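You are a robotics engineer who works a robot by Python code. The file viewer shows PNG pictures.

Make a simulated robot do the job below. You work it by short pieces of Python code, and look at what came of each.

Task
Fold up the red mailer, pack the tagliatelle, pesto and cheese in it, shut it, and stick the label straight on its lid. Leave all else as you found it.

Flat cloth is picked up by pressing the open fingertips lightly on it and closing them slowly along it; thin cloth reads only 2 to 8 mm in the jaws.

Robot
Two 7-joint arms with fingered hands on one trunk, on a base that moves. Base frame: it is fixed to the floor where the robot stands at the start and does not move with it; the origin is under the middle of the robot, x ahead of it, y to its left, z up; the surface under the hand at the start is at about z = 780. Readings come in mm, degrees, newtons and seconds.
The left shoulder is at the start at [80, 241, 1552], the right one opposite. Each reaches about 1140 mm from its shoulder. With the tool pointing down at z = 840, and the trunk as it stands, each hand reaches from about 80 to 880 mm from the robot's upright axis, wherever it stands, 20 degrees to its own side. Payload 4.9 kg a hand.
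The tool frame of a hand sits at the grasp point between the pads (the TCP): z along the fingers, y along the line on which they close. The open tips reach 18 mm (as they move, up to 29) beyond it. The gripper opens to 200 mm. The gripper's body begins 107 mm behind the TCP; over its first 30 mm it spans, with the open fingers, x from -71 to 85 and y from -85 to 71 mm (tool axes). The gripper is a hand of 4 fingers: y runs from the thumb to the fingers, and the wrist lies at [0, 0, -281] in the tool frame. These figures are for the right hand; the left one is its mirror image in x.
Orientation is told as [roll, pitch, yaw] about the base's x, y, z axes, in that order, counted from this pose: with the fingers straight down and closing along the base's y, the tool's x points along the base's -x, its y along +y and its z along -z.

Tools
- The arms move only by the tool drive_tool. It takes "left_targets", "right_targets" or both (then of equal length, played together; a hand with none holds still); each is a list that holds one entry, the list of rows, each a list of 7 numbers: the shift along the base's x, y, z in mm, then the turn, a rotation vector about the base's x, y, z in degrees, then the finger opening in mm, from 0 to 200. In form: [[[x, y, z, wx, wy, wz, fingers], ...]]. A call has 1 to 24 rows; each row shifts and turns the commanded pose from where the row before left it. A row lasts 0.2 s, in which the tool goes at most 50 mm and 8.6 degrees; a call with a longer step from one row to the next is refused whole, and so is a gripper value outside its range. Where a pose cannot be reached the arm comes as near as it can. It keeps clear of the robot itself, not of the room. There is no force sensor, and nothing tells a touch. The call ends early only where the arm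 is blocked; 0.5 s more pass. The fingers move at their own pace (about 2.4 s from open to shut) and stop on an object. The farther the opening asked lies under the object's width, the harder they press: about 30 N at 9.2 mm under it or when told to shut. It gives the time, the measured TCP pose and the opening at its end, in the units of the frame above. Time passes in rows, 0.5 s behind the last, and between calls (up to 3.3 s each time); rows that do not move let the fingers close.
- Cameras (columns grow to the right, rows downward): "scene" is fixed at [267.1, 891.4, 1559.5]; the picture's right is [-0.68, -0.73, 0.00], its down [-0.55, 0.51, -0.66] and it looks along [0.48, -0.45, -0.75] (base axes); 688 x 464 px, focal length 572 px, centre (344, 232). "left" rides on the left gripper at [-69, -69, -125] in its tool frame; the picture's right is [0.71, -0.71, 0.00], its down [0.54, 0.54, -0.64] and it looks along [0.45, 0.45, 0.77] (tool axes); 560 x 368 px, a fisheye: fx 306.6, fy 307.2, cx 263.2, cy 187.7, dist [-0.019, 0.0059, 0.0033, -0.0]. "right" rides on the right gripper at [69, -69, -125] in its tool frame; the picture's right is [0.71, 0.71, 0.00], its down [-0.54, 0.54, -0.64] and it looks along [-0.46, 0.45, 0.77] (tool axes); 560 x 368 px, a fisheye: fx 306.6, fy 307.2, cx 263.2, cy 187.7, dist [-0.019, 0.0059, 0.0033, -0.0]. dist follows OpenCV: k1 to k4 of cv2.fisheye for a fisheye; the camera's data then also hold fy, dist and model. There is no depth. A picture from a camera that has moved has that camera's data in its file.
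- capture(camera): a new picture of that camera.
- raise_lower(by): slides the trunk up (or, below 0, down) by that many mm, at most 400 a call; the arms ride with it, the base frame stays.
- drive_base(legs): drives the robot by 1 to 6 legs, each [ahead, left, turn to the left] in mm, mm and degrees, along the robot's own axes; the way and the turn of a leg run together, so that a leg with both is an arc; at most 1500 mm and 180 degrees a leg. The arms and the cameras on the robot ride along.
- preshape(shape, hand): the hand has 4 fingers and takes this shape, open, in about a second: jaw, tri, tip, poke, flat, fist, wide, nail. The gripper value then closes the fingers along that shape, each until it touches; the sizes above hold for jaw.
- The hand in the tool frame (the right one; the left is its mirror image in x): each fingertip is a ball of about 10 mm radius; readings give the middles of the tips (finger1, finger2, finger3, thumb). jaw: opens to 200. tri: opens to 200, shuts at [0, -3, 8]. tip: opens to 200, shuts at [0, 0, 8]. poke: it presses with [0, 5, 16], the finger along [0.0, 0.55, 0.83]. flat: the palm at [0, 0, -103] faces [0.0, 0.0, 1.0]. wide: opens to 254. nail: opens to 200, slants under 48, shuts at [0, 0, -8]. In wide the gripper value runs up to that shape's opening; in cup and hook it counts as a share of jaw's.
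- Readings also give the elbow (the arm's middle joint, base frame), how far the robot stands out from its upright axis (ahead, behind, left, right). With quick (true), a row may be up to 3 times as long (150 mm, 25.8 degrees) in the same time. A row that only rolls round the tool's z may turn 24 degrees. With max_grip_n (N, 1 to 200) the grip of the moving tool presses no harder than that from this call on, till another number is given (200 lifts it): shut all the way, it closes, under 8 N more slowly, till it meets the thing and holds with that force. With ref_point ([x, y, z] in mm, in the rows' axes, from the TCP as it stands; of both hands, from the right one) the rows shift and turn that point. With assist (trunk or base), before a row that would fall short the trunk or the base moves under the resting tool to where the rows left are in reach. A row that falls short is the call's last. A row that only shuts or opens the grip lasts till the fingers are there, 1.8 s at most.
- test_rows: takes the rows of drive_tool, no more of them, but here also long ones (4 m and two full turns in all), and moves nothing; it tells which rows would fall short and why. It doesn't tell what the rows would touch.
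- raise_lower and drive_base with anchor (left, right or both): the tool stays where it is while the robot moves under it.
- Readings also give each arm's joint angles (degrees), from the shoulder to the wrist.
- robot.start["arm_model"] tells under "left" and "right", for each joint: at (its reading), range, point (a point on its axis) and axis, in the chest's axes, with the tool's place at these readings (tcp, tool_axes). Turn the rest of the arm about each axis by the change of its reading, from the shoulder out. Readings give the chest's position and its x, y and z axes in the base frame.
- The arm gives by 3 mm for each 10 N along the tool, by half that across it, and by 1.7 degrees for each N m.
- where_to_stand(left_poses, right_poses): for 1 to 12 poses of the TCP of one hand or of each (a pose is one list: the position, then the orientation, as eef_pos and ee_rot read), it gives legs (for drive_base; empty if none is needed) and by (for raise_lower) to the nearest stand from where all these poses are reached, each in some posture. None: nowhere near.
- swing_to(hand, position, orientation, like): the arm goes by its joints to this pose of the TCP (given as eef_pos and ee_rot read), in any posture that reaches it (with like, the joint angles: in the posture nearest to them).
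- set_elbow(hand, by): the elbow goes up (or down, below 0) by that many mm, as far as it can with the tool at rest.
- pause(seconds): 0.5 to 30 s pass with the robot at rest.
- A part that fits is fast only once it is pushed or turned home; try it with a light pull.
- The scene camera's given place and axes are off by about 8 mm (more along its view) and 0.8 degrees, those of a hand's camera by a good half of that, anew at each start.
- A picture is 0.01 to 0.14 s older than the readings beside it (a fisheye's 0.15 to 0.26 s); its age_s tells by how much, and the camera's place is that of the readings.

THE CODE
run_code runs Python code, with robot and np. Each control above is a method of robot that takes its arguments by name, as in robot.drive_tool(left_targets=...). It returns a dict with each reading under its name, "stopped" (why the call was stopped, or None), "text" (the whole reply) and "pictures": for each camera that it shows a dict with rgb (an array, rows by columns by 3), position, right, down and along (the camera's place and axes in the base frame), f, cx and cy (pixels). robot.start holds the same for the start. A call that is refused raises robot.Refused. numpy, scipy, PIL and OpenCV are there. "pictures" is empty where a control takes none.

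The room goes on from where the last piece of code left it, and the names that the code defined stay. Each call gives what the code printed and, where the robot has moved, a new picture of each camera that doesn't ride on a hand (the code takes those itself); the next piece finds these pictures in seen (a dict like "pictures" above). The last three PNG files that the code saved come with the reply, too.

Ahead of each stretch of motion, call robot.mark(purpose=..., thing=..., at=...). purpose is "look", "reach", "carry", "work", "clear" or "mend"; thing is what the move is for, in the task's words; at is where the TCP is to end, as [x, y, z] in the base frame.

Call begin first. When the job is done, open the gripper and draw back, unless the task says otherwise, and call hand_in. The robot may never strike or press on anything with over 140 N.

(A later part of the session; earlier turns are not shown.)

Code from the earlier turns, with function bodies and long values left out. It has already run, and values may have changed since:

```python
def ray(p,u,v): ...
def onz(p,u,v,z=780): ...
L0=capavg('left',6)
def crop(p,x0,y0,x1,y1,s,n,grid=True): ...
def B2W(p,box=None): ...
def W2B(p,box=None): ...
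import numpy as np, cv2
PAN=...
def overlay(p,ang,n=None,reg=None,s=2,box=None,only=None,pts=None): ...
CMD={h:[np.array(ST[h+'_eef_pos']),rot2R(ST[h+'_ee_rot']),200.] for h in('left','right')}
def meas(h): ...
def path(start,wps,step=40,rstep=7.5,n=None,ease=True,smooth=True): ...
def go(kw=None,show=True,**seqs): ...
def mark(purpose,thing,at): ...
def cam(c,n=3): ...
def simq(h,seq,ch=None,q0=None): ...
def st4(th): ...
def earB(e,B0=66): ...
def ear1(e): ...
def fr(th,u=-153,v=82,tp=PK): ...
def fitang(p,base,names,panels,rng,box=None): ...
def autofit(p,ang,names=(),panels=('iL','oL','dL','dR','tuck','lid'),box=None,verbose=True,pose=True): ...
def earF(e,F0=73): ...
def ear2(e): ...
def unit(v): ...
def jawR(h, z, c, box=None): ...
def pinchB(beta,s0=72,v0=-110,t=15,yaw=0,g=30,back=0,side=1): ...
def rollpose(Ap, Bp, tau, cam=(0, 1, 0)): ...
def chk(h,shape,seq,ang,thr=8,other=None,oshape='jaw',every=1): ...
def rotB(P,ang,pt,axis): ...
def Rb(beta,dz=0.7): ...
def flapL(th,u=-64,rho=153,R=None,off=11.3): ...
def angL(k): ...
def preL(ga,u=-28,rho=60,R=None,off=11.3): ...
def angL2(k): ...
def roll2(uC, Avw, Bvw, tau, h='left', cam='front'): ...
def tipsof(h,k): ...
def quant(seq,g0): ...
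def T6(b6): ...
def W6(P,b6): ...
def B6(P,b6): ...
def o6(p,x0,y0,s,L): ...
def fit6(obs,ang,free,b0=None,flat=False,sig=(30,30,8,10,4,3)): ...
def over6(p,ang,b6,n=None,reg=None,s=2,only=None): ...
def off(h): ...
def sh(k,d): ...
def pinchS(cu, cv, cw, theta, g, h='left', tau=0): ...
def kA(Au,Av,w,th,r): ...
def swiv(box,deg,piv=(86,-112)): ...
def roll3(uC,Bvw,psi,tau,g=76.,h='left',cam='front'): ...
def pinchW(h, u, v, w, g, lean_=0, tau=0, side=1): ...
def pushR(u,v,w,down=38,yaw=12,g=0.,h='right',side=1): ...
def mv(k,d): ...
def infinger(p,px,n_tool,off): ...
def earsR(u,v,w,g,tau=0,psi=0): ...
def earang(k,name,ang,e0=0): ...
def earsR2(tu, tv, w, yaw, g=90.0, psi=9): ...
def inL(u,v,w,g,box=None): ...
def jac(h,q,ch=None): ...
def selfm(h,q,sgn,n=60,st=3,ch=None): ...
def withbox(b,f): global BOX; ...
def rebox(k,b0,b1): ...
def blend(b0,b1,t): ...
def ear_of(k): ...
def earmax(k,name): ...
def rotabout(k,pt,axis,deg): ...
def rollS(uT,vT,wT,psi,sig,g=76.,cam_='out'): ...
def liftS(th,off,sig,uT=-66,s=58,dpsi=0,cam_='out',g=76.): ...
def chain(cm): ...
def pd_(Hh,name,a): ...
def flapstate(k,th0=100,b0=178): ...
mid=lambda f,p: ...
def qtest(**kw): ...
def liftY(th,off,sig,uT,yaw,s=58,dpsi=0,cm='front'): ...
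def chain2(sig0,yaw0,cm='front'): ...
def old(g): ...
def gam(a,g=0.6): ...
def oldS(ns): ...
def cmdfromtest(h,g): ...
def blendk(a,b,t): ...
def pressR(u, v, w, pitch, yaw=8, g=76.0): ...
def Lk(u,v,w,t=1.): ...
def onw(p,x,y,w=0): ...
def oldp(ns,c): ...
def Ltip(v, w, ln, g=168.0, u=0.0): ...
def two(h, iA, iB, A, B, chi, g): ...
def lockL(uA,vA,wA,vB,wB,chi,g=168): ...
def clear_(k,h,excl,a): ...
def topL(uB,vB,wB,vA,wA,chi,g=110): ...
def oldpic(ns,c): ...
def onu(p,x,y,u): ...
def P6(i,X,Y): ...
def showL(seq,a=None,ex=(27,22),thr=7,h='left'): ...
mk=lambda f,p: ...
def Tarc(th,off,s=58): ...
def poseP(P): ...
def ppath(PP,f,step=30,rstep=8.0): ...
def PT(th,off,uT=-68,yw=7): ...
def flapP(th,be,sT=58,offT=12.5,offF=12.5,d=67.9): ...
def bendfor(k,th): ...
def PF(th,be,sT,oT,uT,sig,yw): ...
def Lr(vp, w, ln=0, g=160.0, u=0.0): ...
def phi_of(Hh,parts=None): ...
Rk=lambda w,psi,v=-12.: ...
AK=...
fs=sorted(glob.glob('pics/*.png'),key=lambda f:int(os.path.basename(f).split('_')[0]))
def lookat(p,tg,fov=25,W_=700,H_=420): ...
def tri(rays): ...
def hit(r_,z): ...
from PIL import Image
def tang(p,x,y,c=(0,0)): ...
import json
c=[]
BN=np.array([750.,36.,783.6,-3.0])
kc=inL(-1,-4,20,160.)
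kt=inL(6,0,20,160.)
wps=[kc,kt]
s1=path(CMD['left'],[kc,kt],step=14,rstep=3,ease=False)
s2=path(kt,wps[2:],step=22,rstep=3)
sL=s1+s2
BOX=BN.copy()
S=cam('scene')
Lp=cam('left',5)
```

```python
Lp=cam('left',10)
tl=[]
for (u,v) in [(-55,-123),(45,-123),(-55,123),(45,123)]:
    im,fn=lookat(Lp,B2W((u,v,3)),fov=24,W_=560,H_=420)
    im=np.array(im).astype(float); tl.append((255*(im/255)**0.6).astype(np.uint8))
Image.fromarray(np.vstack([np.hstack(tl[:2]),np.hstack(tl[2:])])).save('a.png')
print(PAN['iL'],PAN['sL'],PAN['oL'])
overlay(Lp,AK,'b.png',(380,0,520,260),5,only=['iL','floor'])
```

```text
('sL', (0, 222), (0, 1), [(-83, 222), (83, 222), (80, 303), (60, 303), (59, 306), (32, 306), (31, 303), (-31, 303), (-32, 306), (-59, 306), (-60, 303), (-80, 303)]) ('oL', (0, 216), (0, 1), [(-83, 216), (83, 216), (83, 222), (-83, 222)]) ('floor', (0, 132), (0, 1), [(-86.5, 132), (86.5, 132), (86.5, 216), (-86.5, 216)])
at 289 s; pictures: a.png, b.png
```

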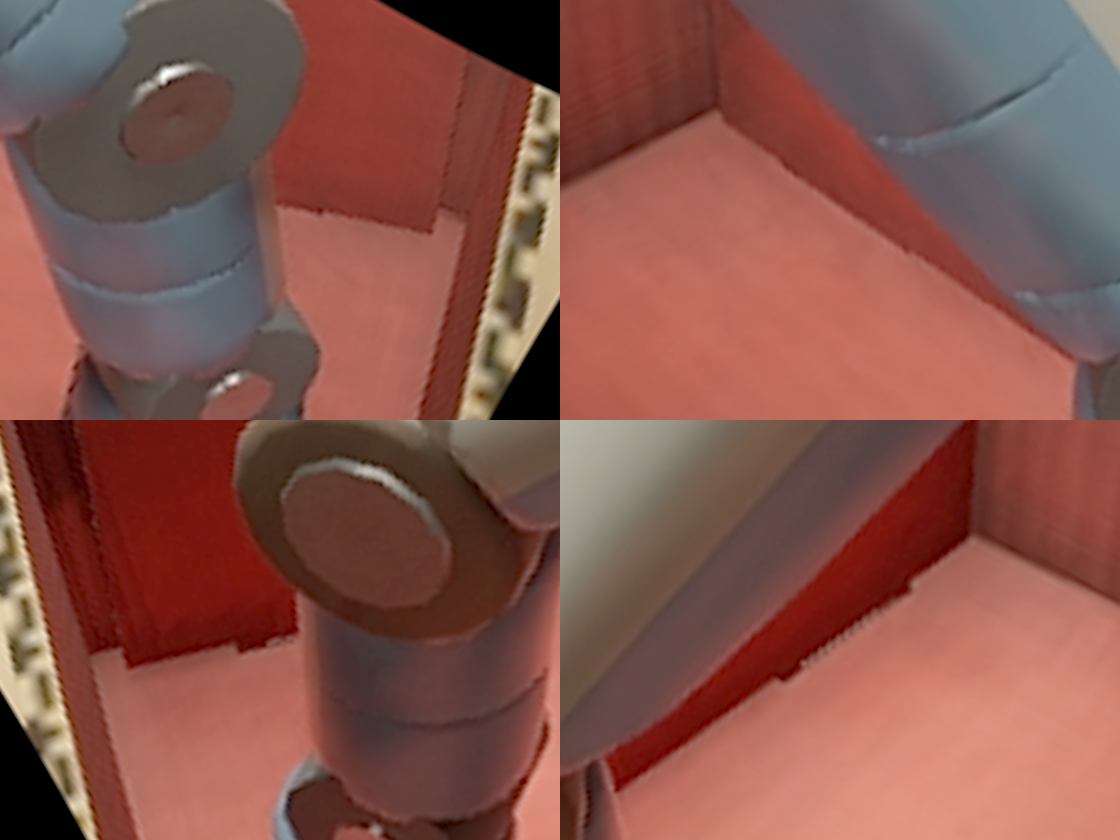

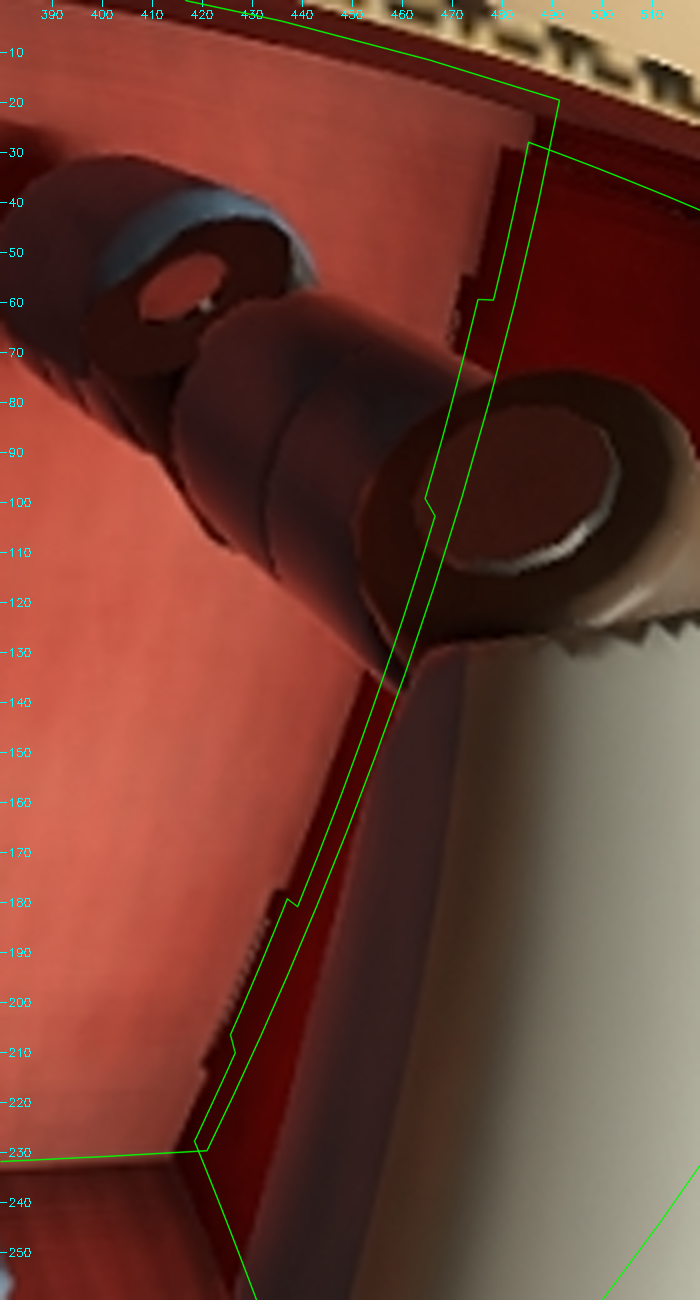

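```python
g_=(255*(Lp['rgb']/255.)**0.6).astype(np.uint8); Lg=dict(Lp); Lg['rgb']=g_
crop(Lg,20,10,130,250,5,'a.png'); crop(Lg,400,10,510,250,5,'b.png')
a=Image.open('a.png');b=Image.open('b.png');c=Image.new('RGB',(a.width+b.width,a.height));c.paste(a,(0,0));c.paste(b,(a.width,0));c.save('a.png')
import os; os.remove('b.png')
```

```text
at 289 s; pictures: a.png
```

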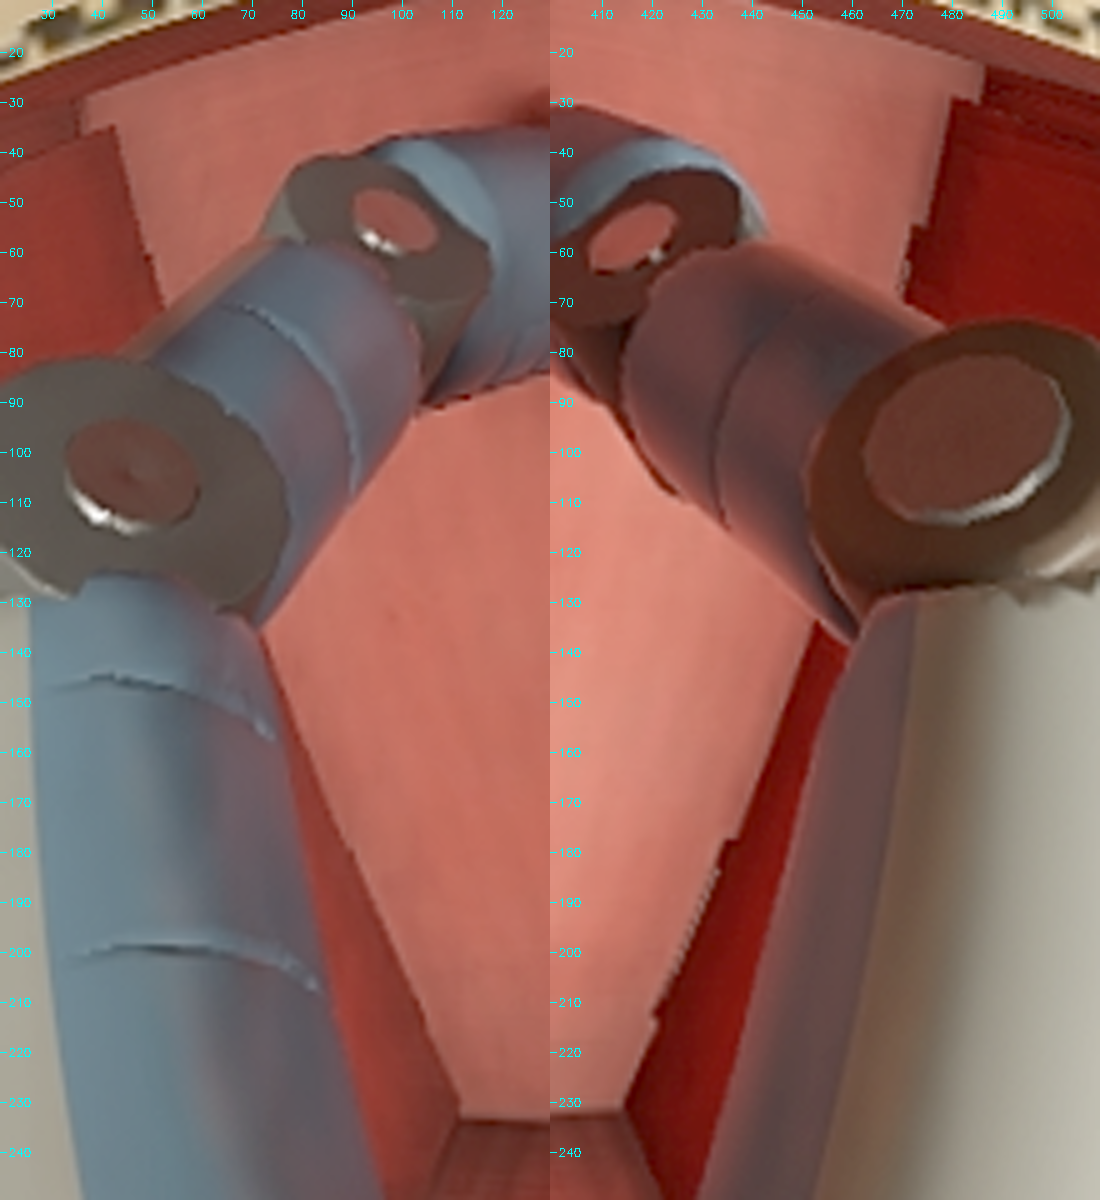

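```python
for nm,(x,y) in dict(FR=(36.5,28.5),FL=(486.5,22.5),BR=(111.7,233),BL=(414.5,232),tabR=(50.3,61),tabLf=(472,55),tabLb1=(434.3,177.5),tabLb2=(420,213),cR=(43,34.5),cL=(480,29),tabRb=(90,178)).items():
    print(nm,W2B(onz(Lp,x,y,783.6)).round(1))
# outer top edge of the side walls
crop(Lg,500,150,560,260,8,'a.png'); crop(Lg,0,200,40,260,12,'b.png')
```

```text
FR [ -82.5 -130.8    0. ]
FL [-83.2 128.7   0. ]
BR [  88.6 -128.8    0. ]
BL [ 88.6 126.7   0. ]
tabR [ -60.1 -126.     0. ]
tabLf [-61.2 122.9   0. ]
tabLb1 [ 30.5 123.1   0. ]
tabLb2 [ 66.1 123.5   0. ]
cR [ -77.6 -126.7    0. ]
cL [-78.2 124.7   0. ]
tabRb [  29.3 -125.5    0. ]
at 289 s; pictures: a.png, b.png
```

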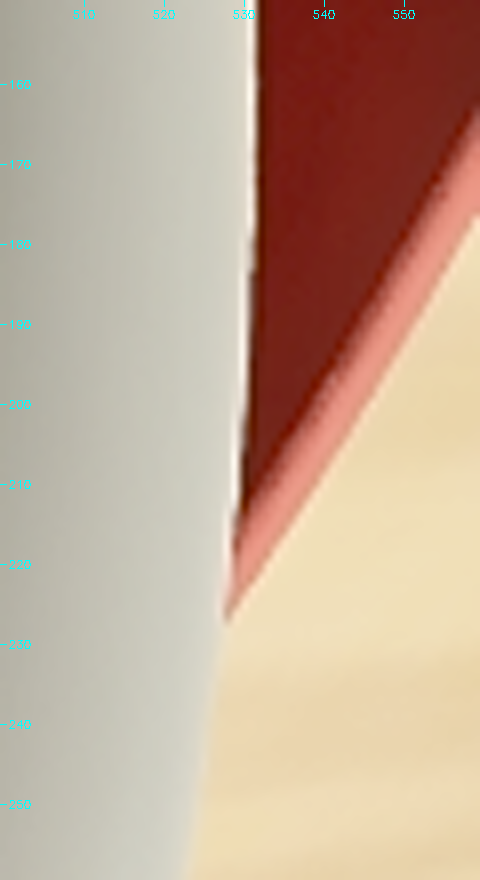

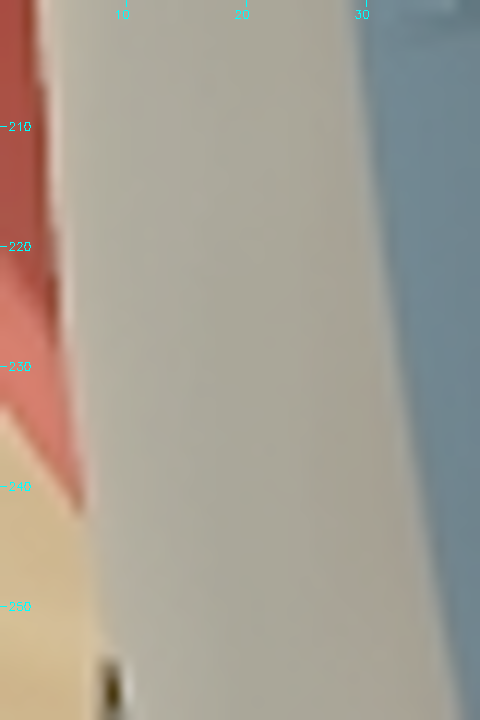

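```python
c_=B2W((2.5,-1.1,0)); BOX=np.array([c_[0],c_[1],783.6,-3.0]); print(BOX)
def upL(u,v,w,g,rot):
    # upright left hand, tip-plane centre at (u,v,w); rot 0: camera to the front, 90: camera to the right
    a=np.radians(rot); R=jawR('left',(0,0,-1),(-np.cos(a),-np.sin(a),0)); return [B2W((u,v,w))-R@np.array([0,0,8.]),R,float(g)]
W_=[upL(-2,3,45,140,0),upL(-12,15,85,105,5),upL(-22,45,112,80,28),upL(-22,85,116,64,58),upL(-12,118,112,60,80),upL(-4,128.5,92,60,89),upL(-3,128.5,55,60,90),upL(-3,128.5,21,60,90)]
sL=path(CMD['left'],W_,step=30,rstep=8.3)
chk('left','jaw',sL,AK,thr=14)
print(len(sL),qtest(left=sL)); print(np.round(simq('left',sL)[-1]))
```

```text
[752.44  34.77 783.6   -3.  ]
0 [ 0.  2. 43.] 148 {'F': (12.7, 31), 'B': (8.8, 11), 'lid': (8.9, 21)} tab 27 7 
1 [-7.  7. 73.] 125 {'F': (11.2, 31)} tab 57 7 
2 [-13.  17.  96.] 103 {} tab 80 7 
3 [-18.  27. 109.] 94 {} tab 93 7 
4 [-21.  38. 118.] 85 {} tab 102 7 
5 [-22.  49. 121.] 78 {} tab 105 7 
6 [-22.  60. 122.] 74 {} tab 107 7 
7 [-22.  71. 123.] 69 {} tab 108 7 
8 [-22.  82. 124.] 65 {} tab 108 7 
9 [-21.  94. 124.] 63 {} tab 108 7 
10 [-17. 107. 122.] 61 {} tab 107 7 
11 [-12. 119. 120.] 60 {} tab 104 7 
12 [ -4. 128. 100.] 60 {'oL': (13.3, 17)} tab 85 7 
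13 [ -3. 129.  71.] 60 {'oL': (12.3, 17), 'iL': (13.3, 37)} tab 55 7 
14 [ -3. 128.  41.] 60 {'dL': (14.0, 50), 'oL': (12.4, 27), 'iL': (13.4, 7)} tab 25 7 
15 [ -3. 128.  29.] 60 {'floor': (11.0, 7), 'dL': (13.9, 50), 'oL': (12.4, 27), 'iL': (13.4, 7)} tab 13 7 
16 OK
[-18.  32.  21.  63. -11. -94.  41.   0.]
at 289 s; pictures: scene
```

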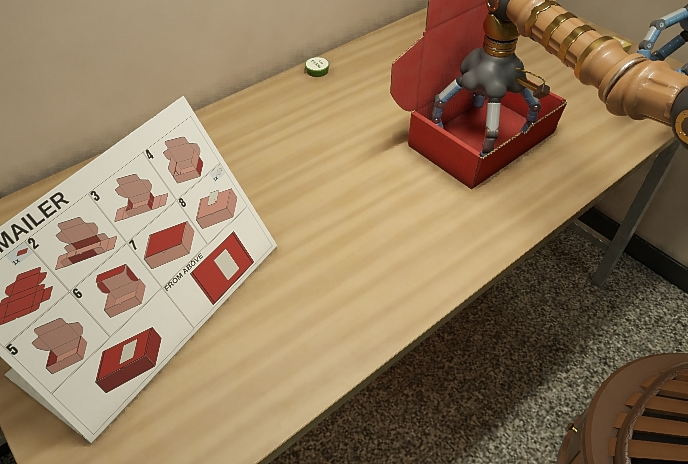

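```python
mark('reach','red mailer, left wall',sL[-1][0])
go(left=sL)
Lp=cam('left',6)
Image.fromarray((255*(Lp['rgb']/255.)**0.65).astype(np.uint8)).resize((1120,736),Image.LANCZOS).save('l.png')
Lg=dict(Lp); Lg['rgb']=(255*(Lp['rgb']/255.)**0.6).astype(np.uint8); crop(Lg,130,130,400,200,5,'a.png'); Lbefore=Lg
```

```text
["left joints allow a turn about the tool's z of: [230.0, -140.0]"]
t 293.0 stopped None base [1.1, 3.2, -0.0] chest [5.1, -2.1, 1462.9]
left p [756.2 162.9 811.2] box [ -2.9 128.2  27.6] err [ 0.  -0.4 -1.4] rerr [-0.1  0.1 -0. ] g 60.9 
   q [-18.1, 31.6, 20.1, 64.7, -10.3, -94.7, 42.0] elbow [336.4, 172.1, 1098.0] 
   tips [[-41.3, -0.2, 8.6], [0.4, 40.2, 7.8], [38.9, -0.2, 8.2], [-0.2, -39.2, 7.9]]
right p [ 536.  -215.2  925.9] box [-203.1 -261.   142.3] err [ 1.  -0.2  0.9] rerr [-0.2 -0.   0.1] g 76.3 
   q [-72.8, -19.4, 82.6, 105.3, 74.7, -91.4, -35.0] elbow [77.4, -389.5, 1042.1] 
   tips [[47.0, 0.3, 8.4], [-0.2, 47.4, 8.1], [-48.0, -0.5, 8.1], [-0.3, -47.5, 8.1]]
at 293 s; pictures: scene, l.png, a.png
```

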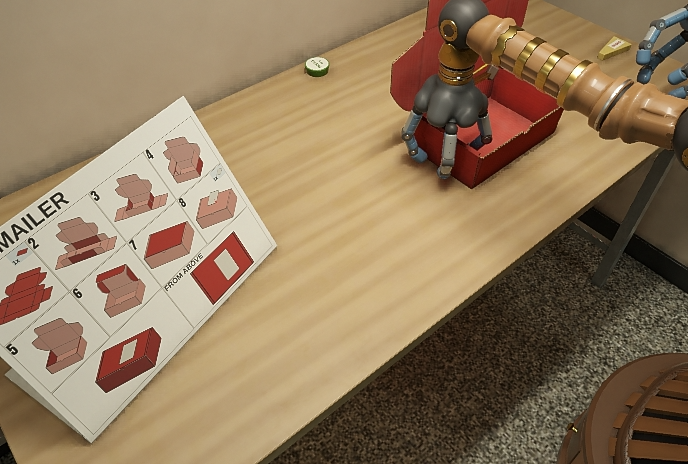

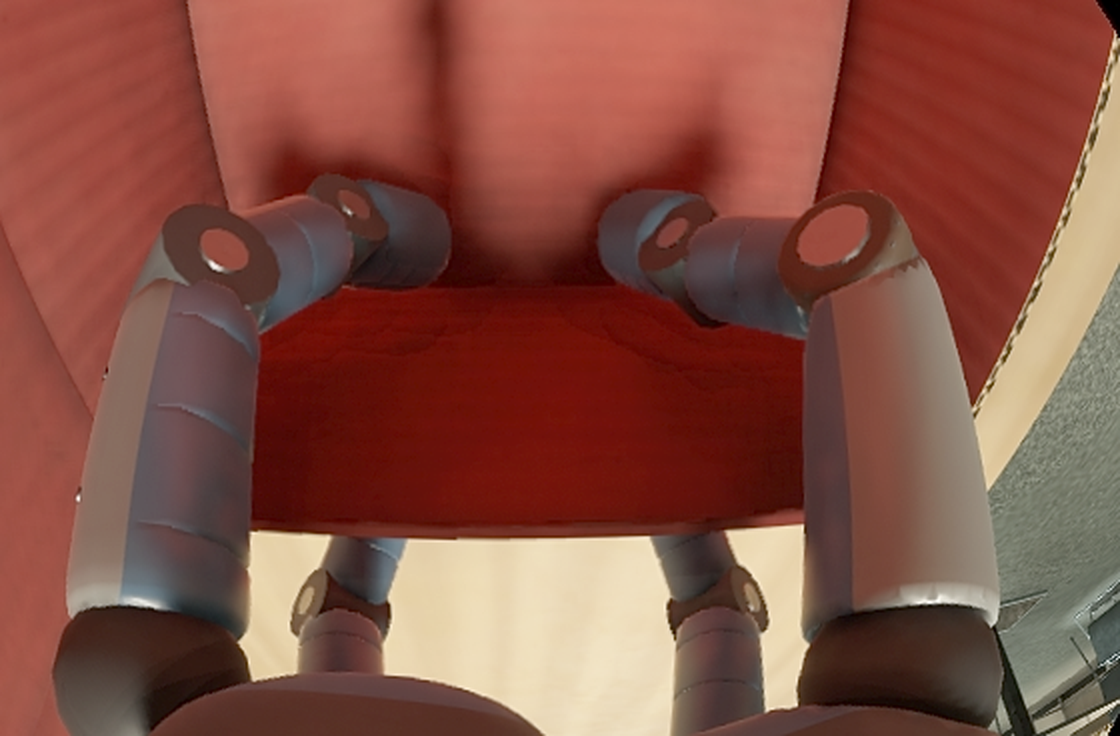

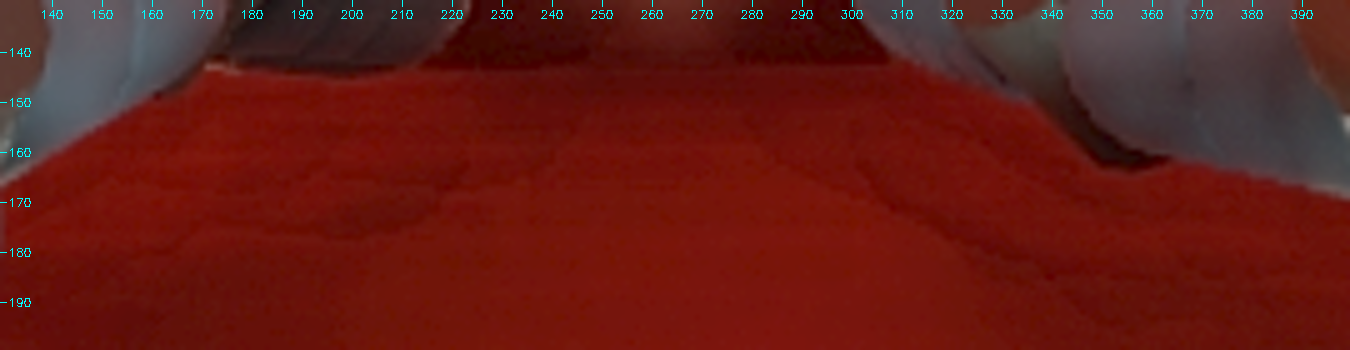

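```python
k=CMD['left']
mark('work','red mailer, left wall',k[0])
go(left=[[k[0],k[1],0.]],kw=dict(max_grip_n=30))
L1=cam('left',4)
k=CMD['left']
Image.fromarray((255*(L1['rgb']/255.)**0.65).astype(np.uint8)).resize((1120,736),Image.LANCZOS).save('l.png')
def wallcrop(p,name):
    q=dict(p); q['rgb']=(255*(p['rgb']/255.)**0.6).astype(np.uint8); crop(q,130,235,400,285,5,name)
wallcrop(Lp,'a.png'); wallcrop(L1,'b.png')
a=Image.open('a.png');b=Image.open('b.png');c=Image.new('RGB',(a.width,a.height*2));c.paste(a,(0,0));c.paste(b,(0,a.height));c.save('a.png'); os.remove('b.png')
```

```text
["left joints allow a turn about the tool's z of: [230.0, -140.0]"]
t 295.5 stopped None base [1.1, 3.2, -0.0] chest [5.1, -2.1, 1462.9]
left p [756.1 162.8 811.1] box [ -3.  128.   27.5] err [-0.1 -0.5 -1.5] rerr [-0.1  0.1 -0. ] g 19.0 
   q [-18.1, 31.5, 20.1, 64.8, -10.3, -94.7, 42.0] elbow [336.4, 172.1, 1098.0] 
   tips [[-13.1, -2.3, 5.0], [1.8, 14.7, 5.6], [13.9, 3.8, 5.7], [0.0, -15.0, 6.5]]
right p [ 536.  -215.2  925.9] box [-203.1 -261.   142.3] err [ 1.  -0.2  0.9] rerr [-0.2 -0.  -0.1] g 76.3 
   q [-72.8, -19.4, 82.6, 105.3, 74.7, -91.4, -34.9] elbow [77.4, -389.5, 1042.1] 
   tips [[47.0, 0.3, 8.4], [-0.2, 47.4, 8.1], [-48.0, -0.5, 8.1], [-0.3, -47.5, 8.1]]
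at 295 s; pictures: scene, l.png, a.png
```

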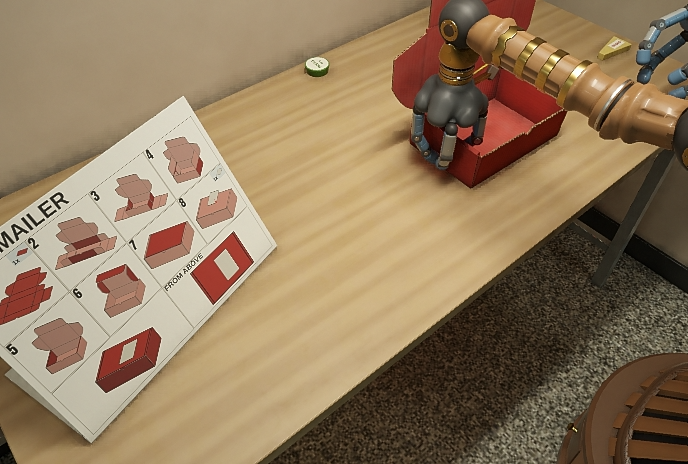

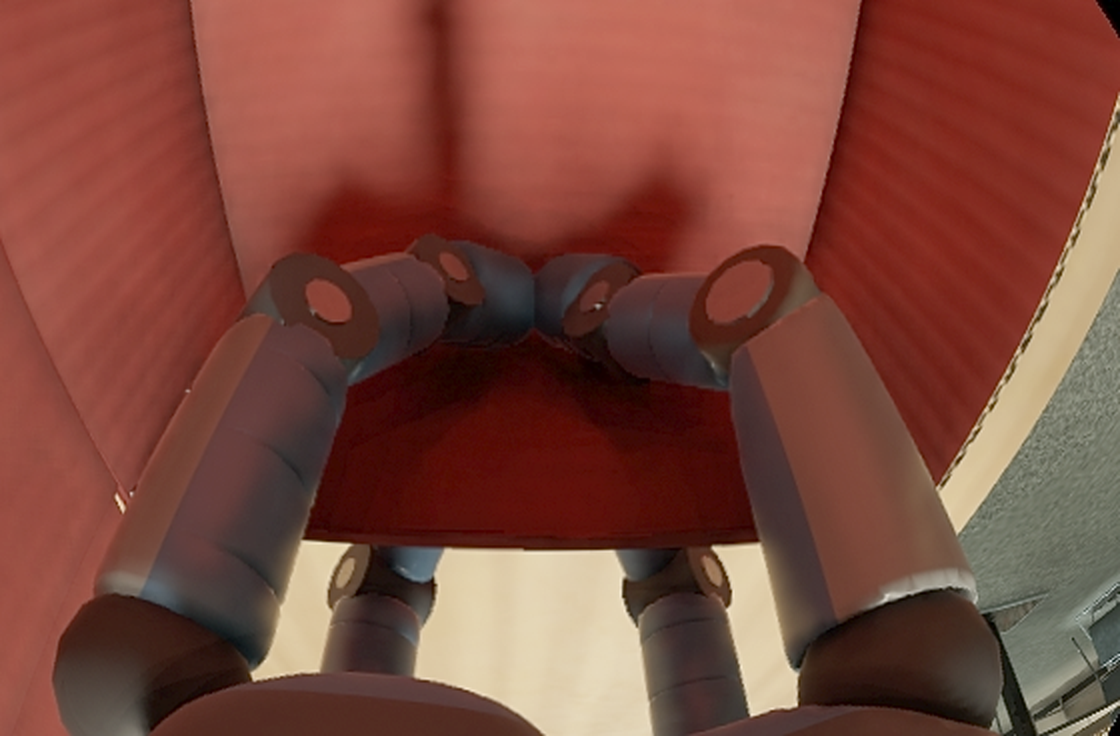

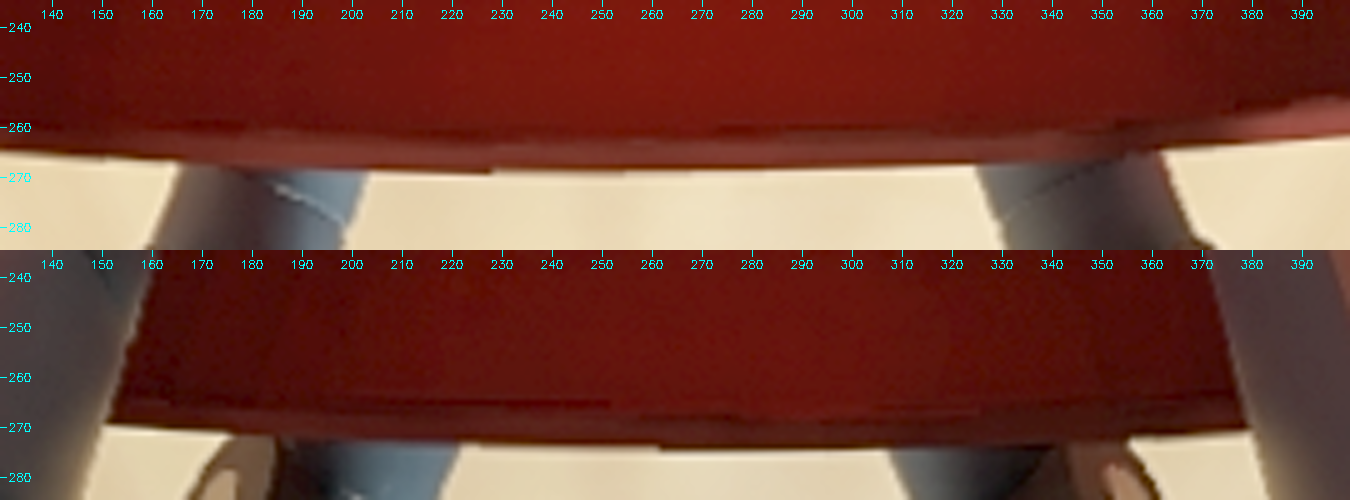

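```python
k=CMD['left']
kd=mv(k,(0,0,-7))
go(left=[mv(k,(0,0,-3.5)),kd,kd,kd])
L2=cam('left',4); wallcrop(L2,'b.png')
Image.fromarray((255*(L2['rgb']/255.)**0.65).astype(np.uint8)).resize((1120,736),Image.LANCZOS).save('l.png')
```

```text
["left joints allow a turn about the tool's z of: [230.0, -140.0]"]
t 296.6 stopped None base [1.1, 3.2, -0.0] chest [4.7, -1.7, 1463.0]
left p [755.9 162.7 808.1] box [ -3.2 127.9  24.5] err [-0.3 -0.6  2.5] rerr [-0.1  0.1 -0. ] g 19.0 
   q [-18.0, 31.7, 20.1, 64.0, -10.3, -94.1, 41.9] elbow [339.1, 172.4, 1100.1] 
   tips [[-13.1, -2.3, 5.0], [2.2, 12.8, 4.9], [13.7, 1.5, 4.7], [0.6, -14.8, 6.4]]
right p [ 535.7 -215.2  925.8] box [-203.4 -261.   142.2] err [ 0.7 -0.2  0.8] rerr [-0.2  0.   0.1] g 76.3 
   q [-73.0, -19.4, 82.7, 105.1, 74.7, -91.4, -35.0] elbow [77.4, -389.5, 1042.1] 
   tips [[47.0, 0.3, 8.4], [-0.2, 47.4, 8.1], [-48.0, -0.5, 8.1], [-0.3, -47.5, 8.1]]
at 297 s; pictures: scene, b.png, l.png
```

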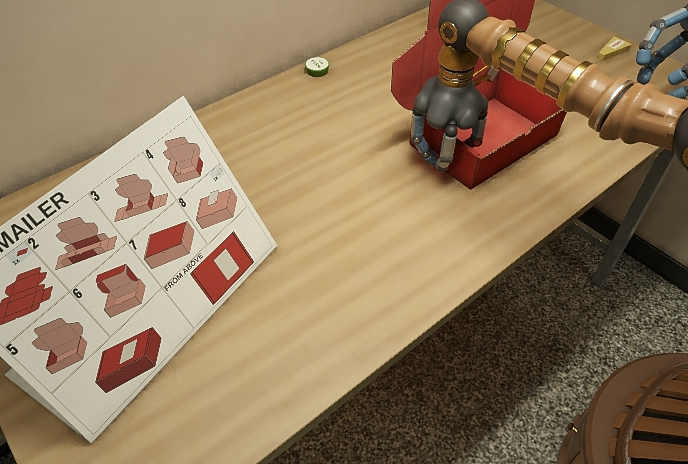

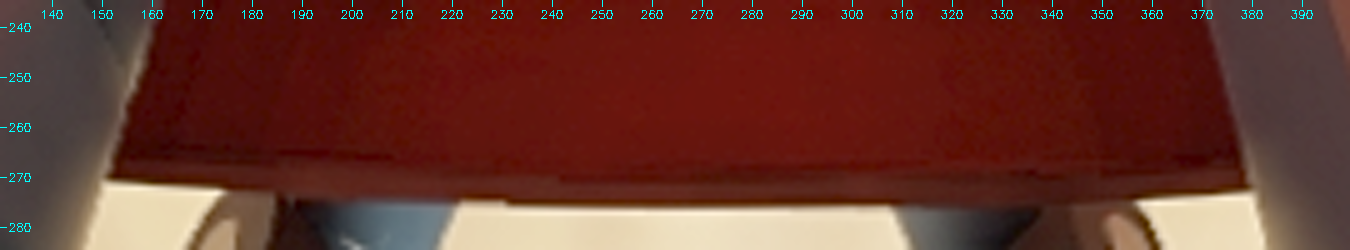

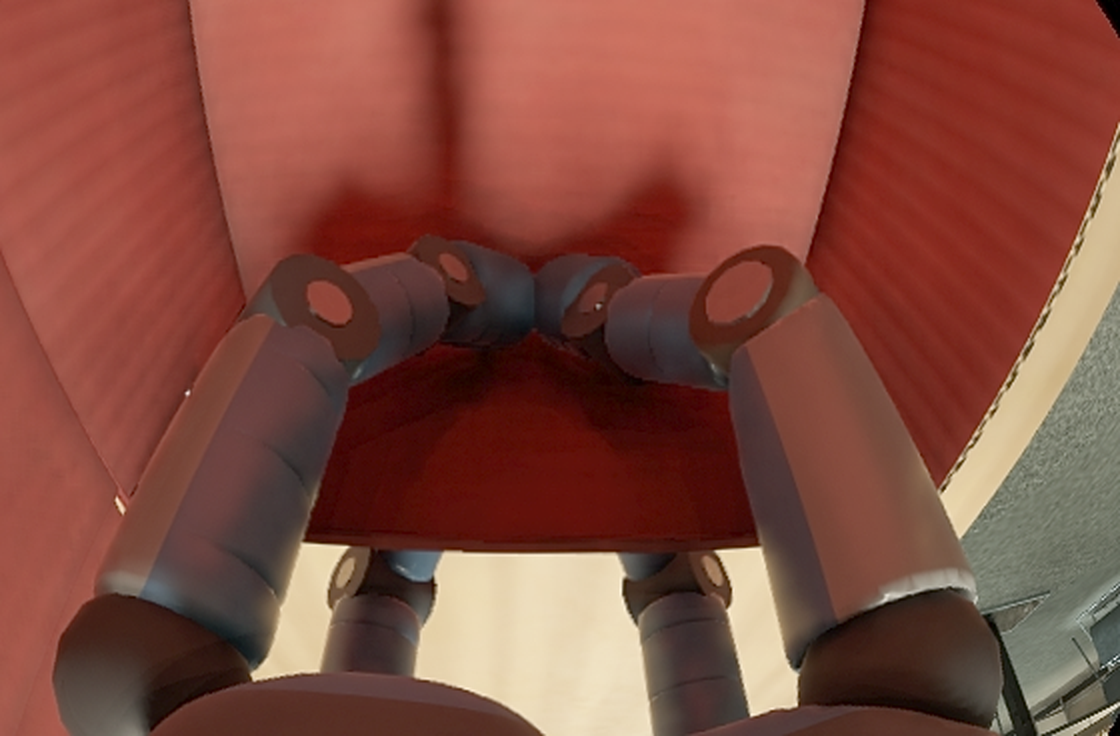

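```python
k=CMD['left']
kd=mv(k,(0,0,-4))
go(left=[kd,kd,kd],show=False)
print(meas('left')[0].round(1),kd[0].round(1))
k1=upL(-3,128.5,18,40,90); k2=upL(-3,128.5,24,72,90); k3=upL(-3,128.5,60,76,90); k4=upL(-3,127,103,76,90)
mark('clear','red mailer, left wall',k4[0])
go(left=[k1,k1,k2,k3,k4])
L3=cam('left',8)
Image.fromarray((255*(L3['rgb']/255.)**0.65).astype(np.uint8)).resize((1120,736),Image.LANCZOS).save('l.png')
q=dict(L3); q['rgb']=(255*(L3['rgb']/255.)**0.6).astype(np.uint8); crop(q,150,50,380,130,6,'a.png')
```

```text
["left joints allow a turn about the tool's z of: [230.0, -140.0]"]
[756.3 162.8 807.8] [756.2 163.3 801.6]
["left joints allow a turn about the tool's z of: [250.0, -150.0]"]
t 299.2 stopped None base [1.1, 3.2, -0.0] chest [5.1, -3.0, 1462.6]
left p [756.  159.7 893.4] box [ -3.  124.9 109.8] err [-0.1 -2.1 -1.2] rerr [-0.1  0.  -0.2] g 75.1 
   q [-19.8, 32.8, 21.1, 74.5, -11.5, -105.0, 40.7] elbow [343.1, 163.2, 1109.3] 
   tips [[-47.2, 0.5, 8.4], [0.4, 47.4, 8.3], [46.9, -0.1, 8.4], [0.0, -48.0, 7.8]]
right p [ 535.6 -216.7  925.7] box [-203.4 -262.5  142.1] err [ 0.6 -1.7  0.7] rerr [-0.2  0.   0.1] g 76.3 
   q [-72.8, -19.4, 82.6, 105.2, 74.7, -91.4, -35.0] elbow [78.3, -392.3, 1038.7] 
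   tips [[47.0, 0.3, 8.4], [-0.2, 47.4, 8.1], [-48.0, -0.5, 8.1], [-0.3, -47.5, 8.1]]
at 299 s; pictures: scene, l.png, a.png
```

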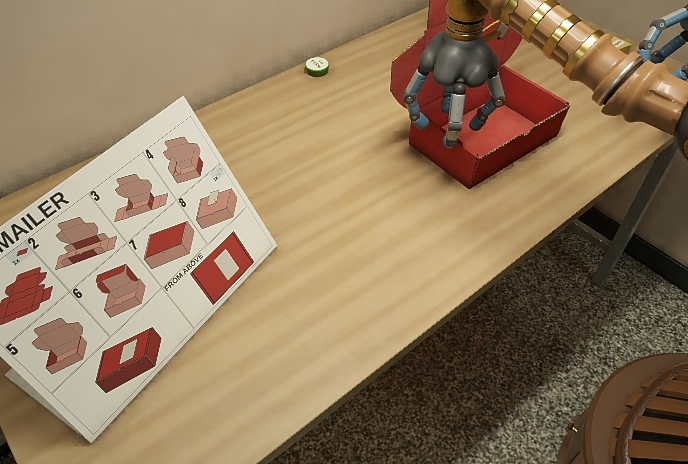

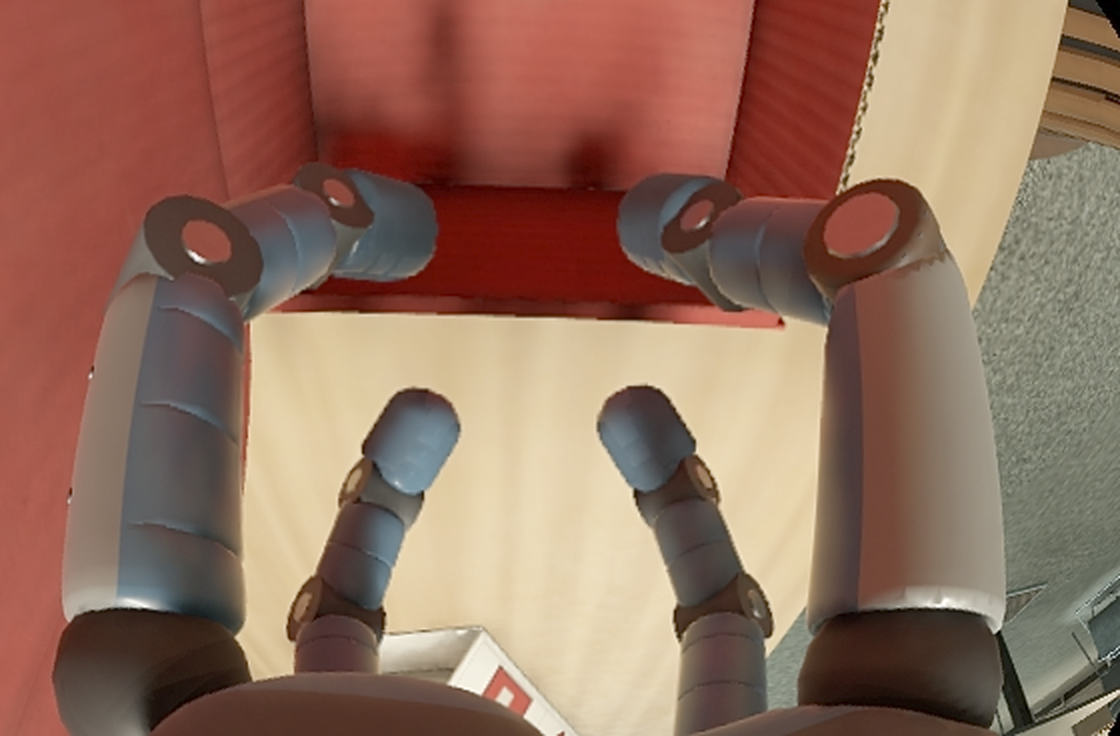

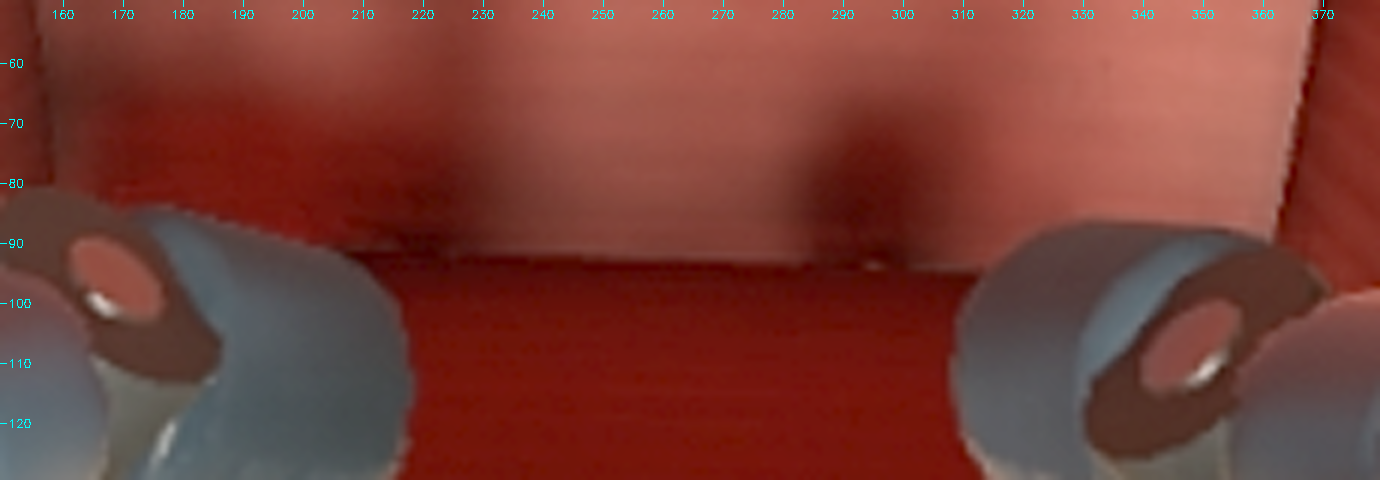

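```python
crop(q,330,140,410,180,14,'a.png')
S=cam('scene',8); crop(S,400,95,490,175,12,'b.png')
bb,aa=autofit(S,AK,names=(),panels=('oL','F','dL','lid'),box=BOX); print(bb)
for x in (200,230,263,300,330,360,380):
    col=L3['rgb'][140:175,x-2:x+3].mean(1); print(x,[int(c) for c in col[:,0]][4:26],[int(c) for c in col[:,1]][4:26])
```

```text
auto [745.19  33.43 783.6   -6.48] {} 164
[745.19  33.43 783.6   -6.48]
200 [55, 53, 50, 61, 73, 82, 83, 86, 87, 87, 83, 73, 121, 187, 200, 196, 195, 195, 194, 194, 195, 195] [3, 3, 1, 10, 19, 25, 24, 24, 24, 24, 22, 17, 76, 151, 170, 168, 167, 166, 166, 166, 166, 166]
230 [63, 60, 57, 52, 54, 61, 66, 67, 67, 66, 65, 59, 51, 113, 192, 192, 189, 188, 188, 189, 189, 189] [4, 4, 3, 1, 5, 12, 16, 17, 16, 16, 15, 12, 10, 77, 159, 162, 159, 158, 158, 158, 159, 160]
263 [69, 67, 64, 61, 54, 47, 46, 49, 50, 51, 52, 51, 47, 41, 84, 201, 189, 186, 185, 185, 186, 186] [5, 5, 5, 5, 4, 3, 6, 9, 9, 10, 10, 10, 9, 7, 54, 172, 160, 157, 155, 156, 157, 157]
300 [70, 69, 67, 65, 62, 59, 58, 62, 65, 68, 70, 72, 72, 69, 64, 60, 158, 203, 193, 192, 192, 192] [4, 5, 4, 4, 4, 4, 7, 13, 17, 19, 18, 19, 18, 17, 16, 18, 123, 171, 164, 162, 163, 163]
330 [65, 64, 63, 62, 60, 58, 56, 60, 70, 83, 86, 88, 89, 90, 87, 78, 97, 143, 209, 208, 205, 203] [4, 4, 5, 5, 5, 5, 4, 8, 16, 25, 25, 25, 25, 26, 24, 20, 48, 104, 178, 181, 178, 177]
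360 [76, 74, 66, 50, 41, 39, 41, 45, 53, 74, 103, 138, 177, 184, 186, 184, 181, 170, 181, 196, 206, 199] [63, 61, 55, 40, 32, 30, 32, 33, 34, 40, 47, 59, 79, 75, 74, 72, 72, 72, 103, 142, 170, 169]
380 [47, 49, 50, 50, 52, 55, 60, 65, 76, 95, 124, 148, 170, 182, 186, 189, 189, 187, 182, 169, 207, 211] [41, 43, 45, 45, 47, 50, 53, 56, 64, 75, 84, 77, 74, 74, 74, 76, 76, 74, 74, 77, 142, 170]
at 299 s; pictures: a.png, b.png
```

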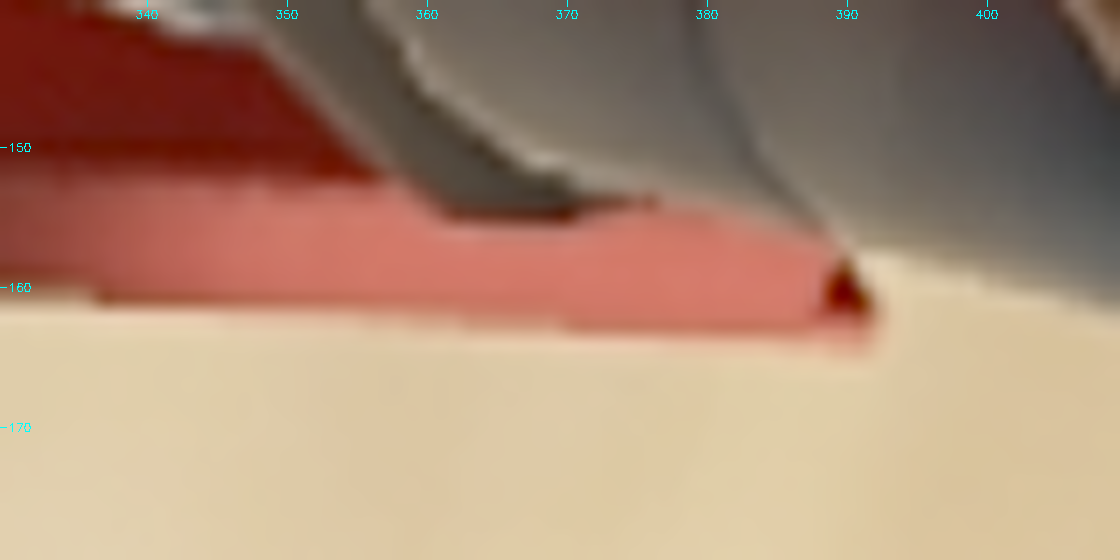

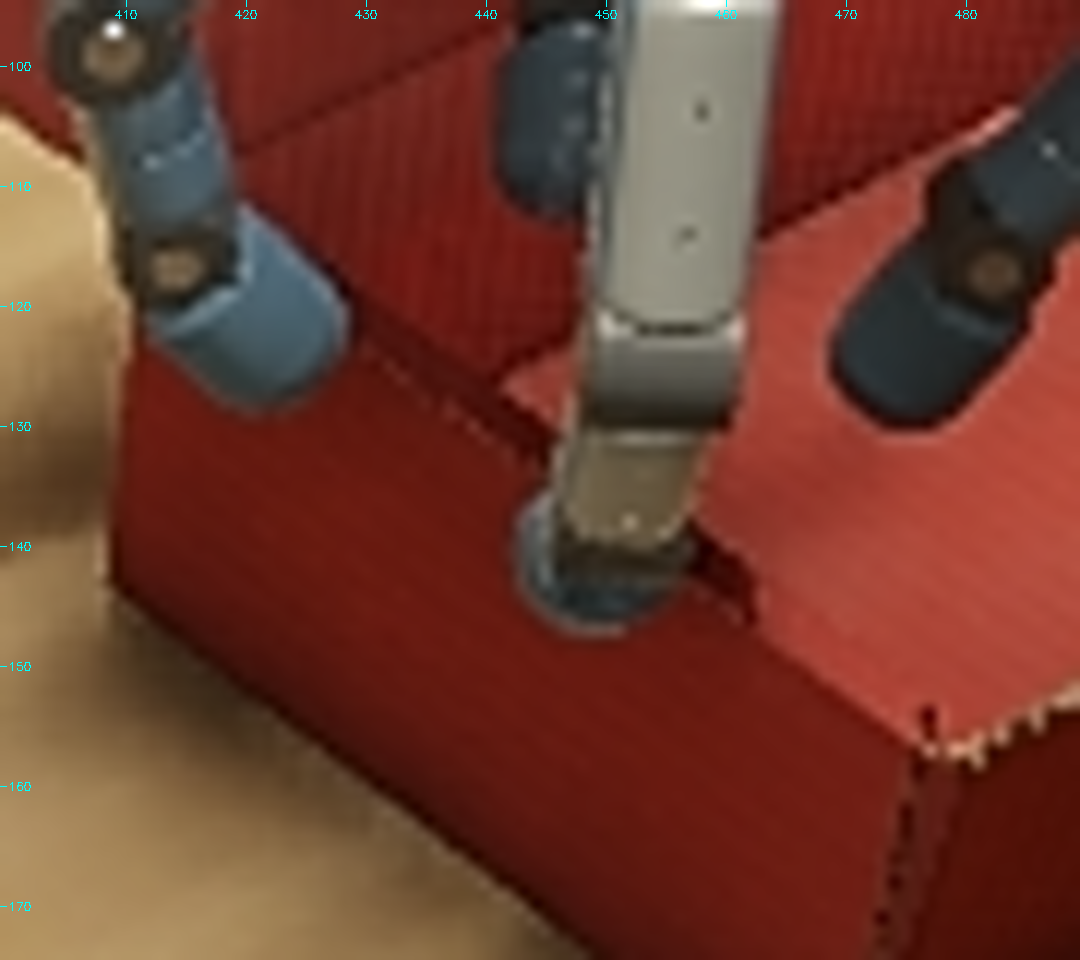

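```python
for nm,(x,y,w) in dict(top1=(160,155.2,84),top2=(263,158,84),top3=(385,163.2,84),in1=(200,147.3,84),in2=(350,152.5,84),corner=(392,164,84),bot1=(225,92,0),bot2=(300,94,0),bot3=(310,94.4,0),Bf1=(152,0,0),Bf2=(157.5,70,0),Ff1=(377,0,0),Ff2=(364,85,0)).items():
    print(nm,W2B(onz(L3,x,y,783.6+w)).round(1))
overlay(L3,AK,'a.png',(100,0,460,200),3.5,box=bb)
overlay(S,AK,'b.png',(380,0,590,200),5,box=bb)
```

```text
top1 [ 61.9 127.3  84. ]
top2 [ -1.5 131.   84. ]
top3 [-79.6 134.6  84. ]
in1 [ 35.6 122.5  84. ]
in2 [-54.4 126.9  84. ]
corner [-84.8 135.2  84. ]
bot1 [ 29.4 122.1   0. ]
bot2 [-32.2 124.6   0. ]
bot3 [-40.6 124.8   0. ]
Bf1 [81.  39.5  0. ]
Bf2 [84.1 98.5  0. ]
Ff1 [-88.7  40.9   0. ]
Ff2 [-86.1 114.    0. ]
at 299 s; pictures: a.png, b.png
```

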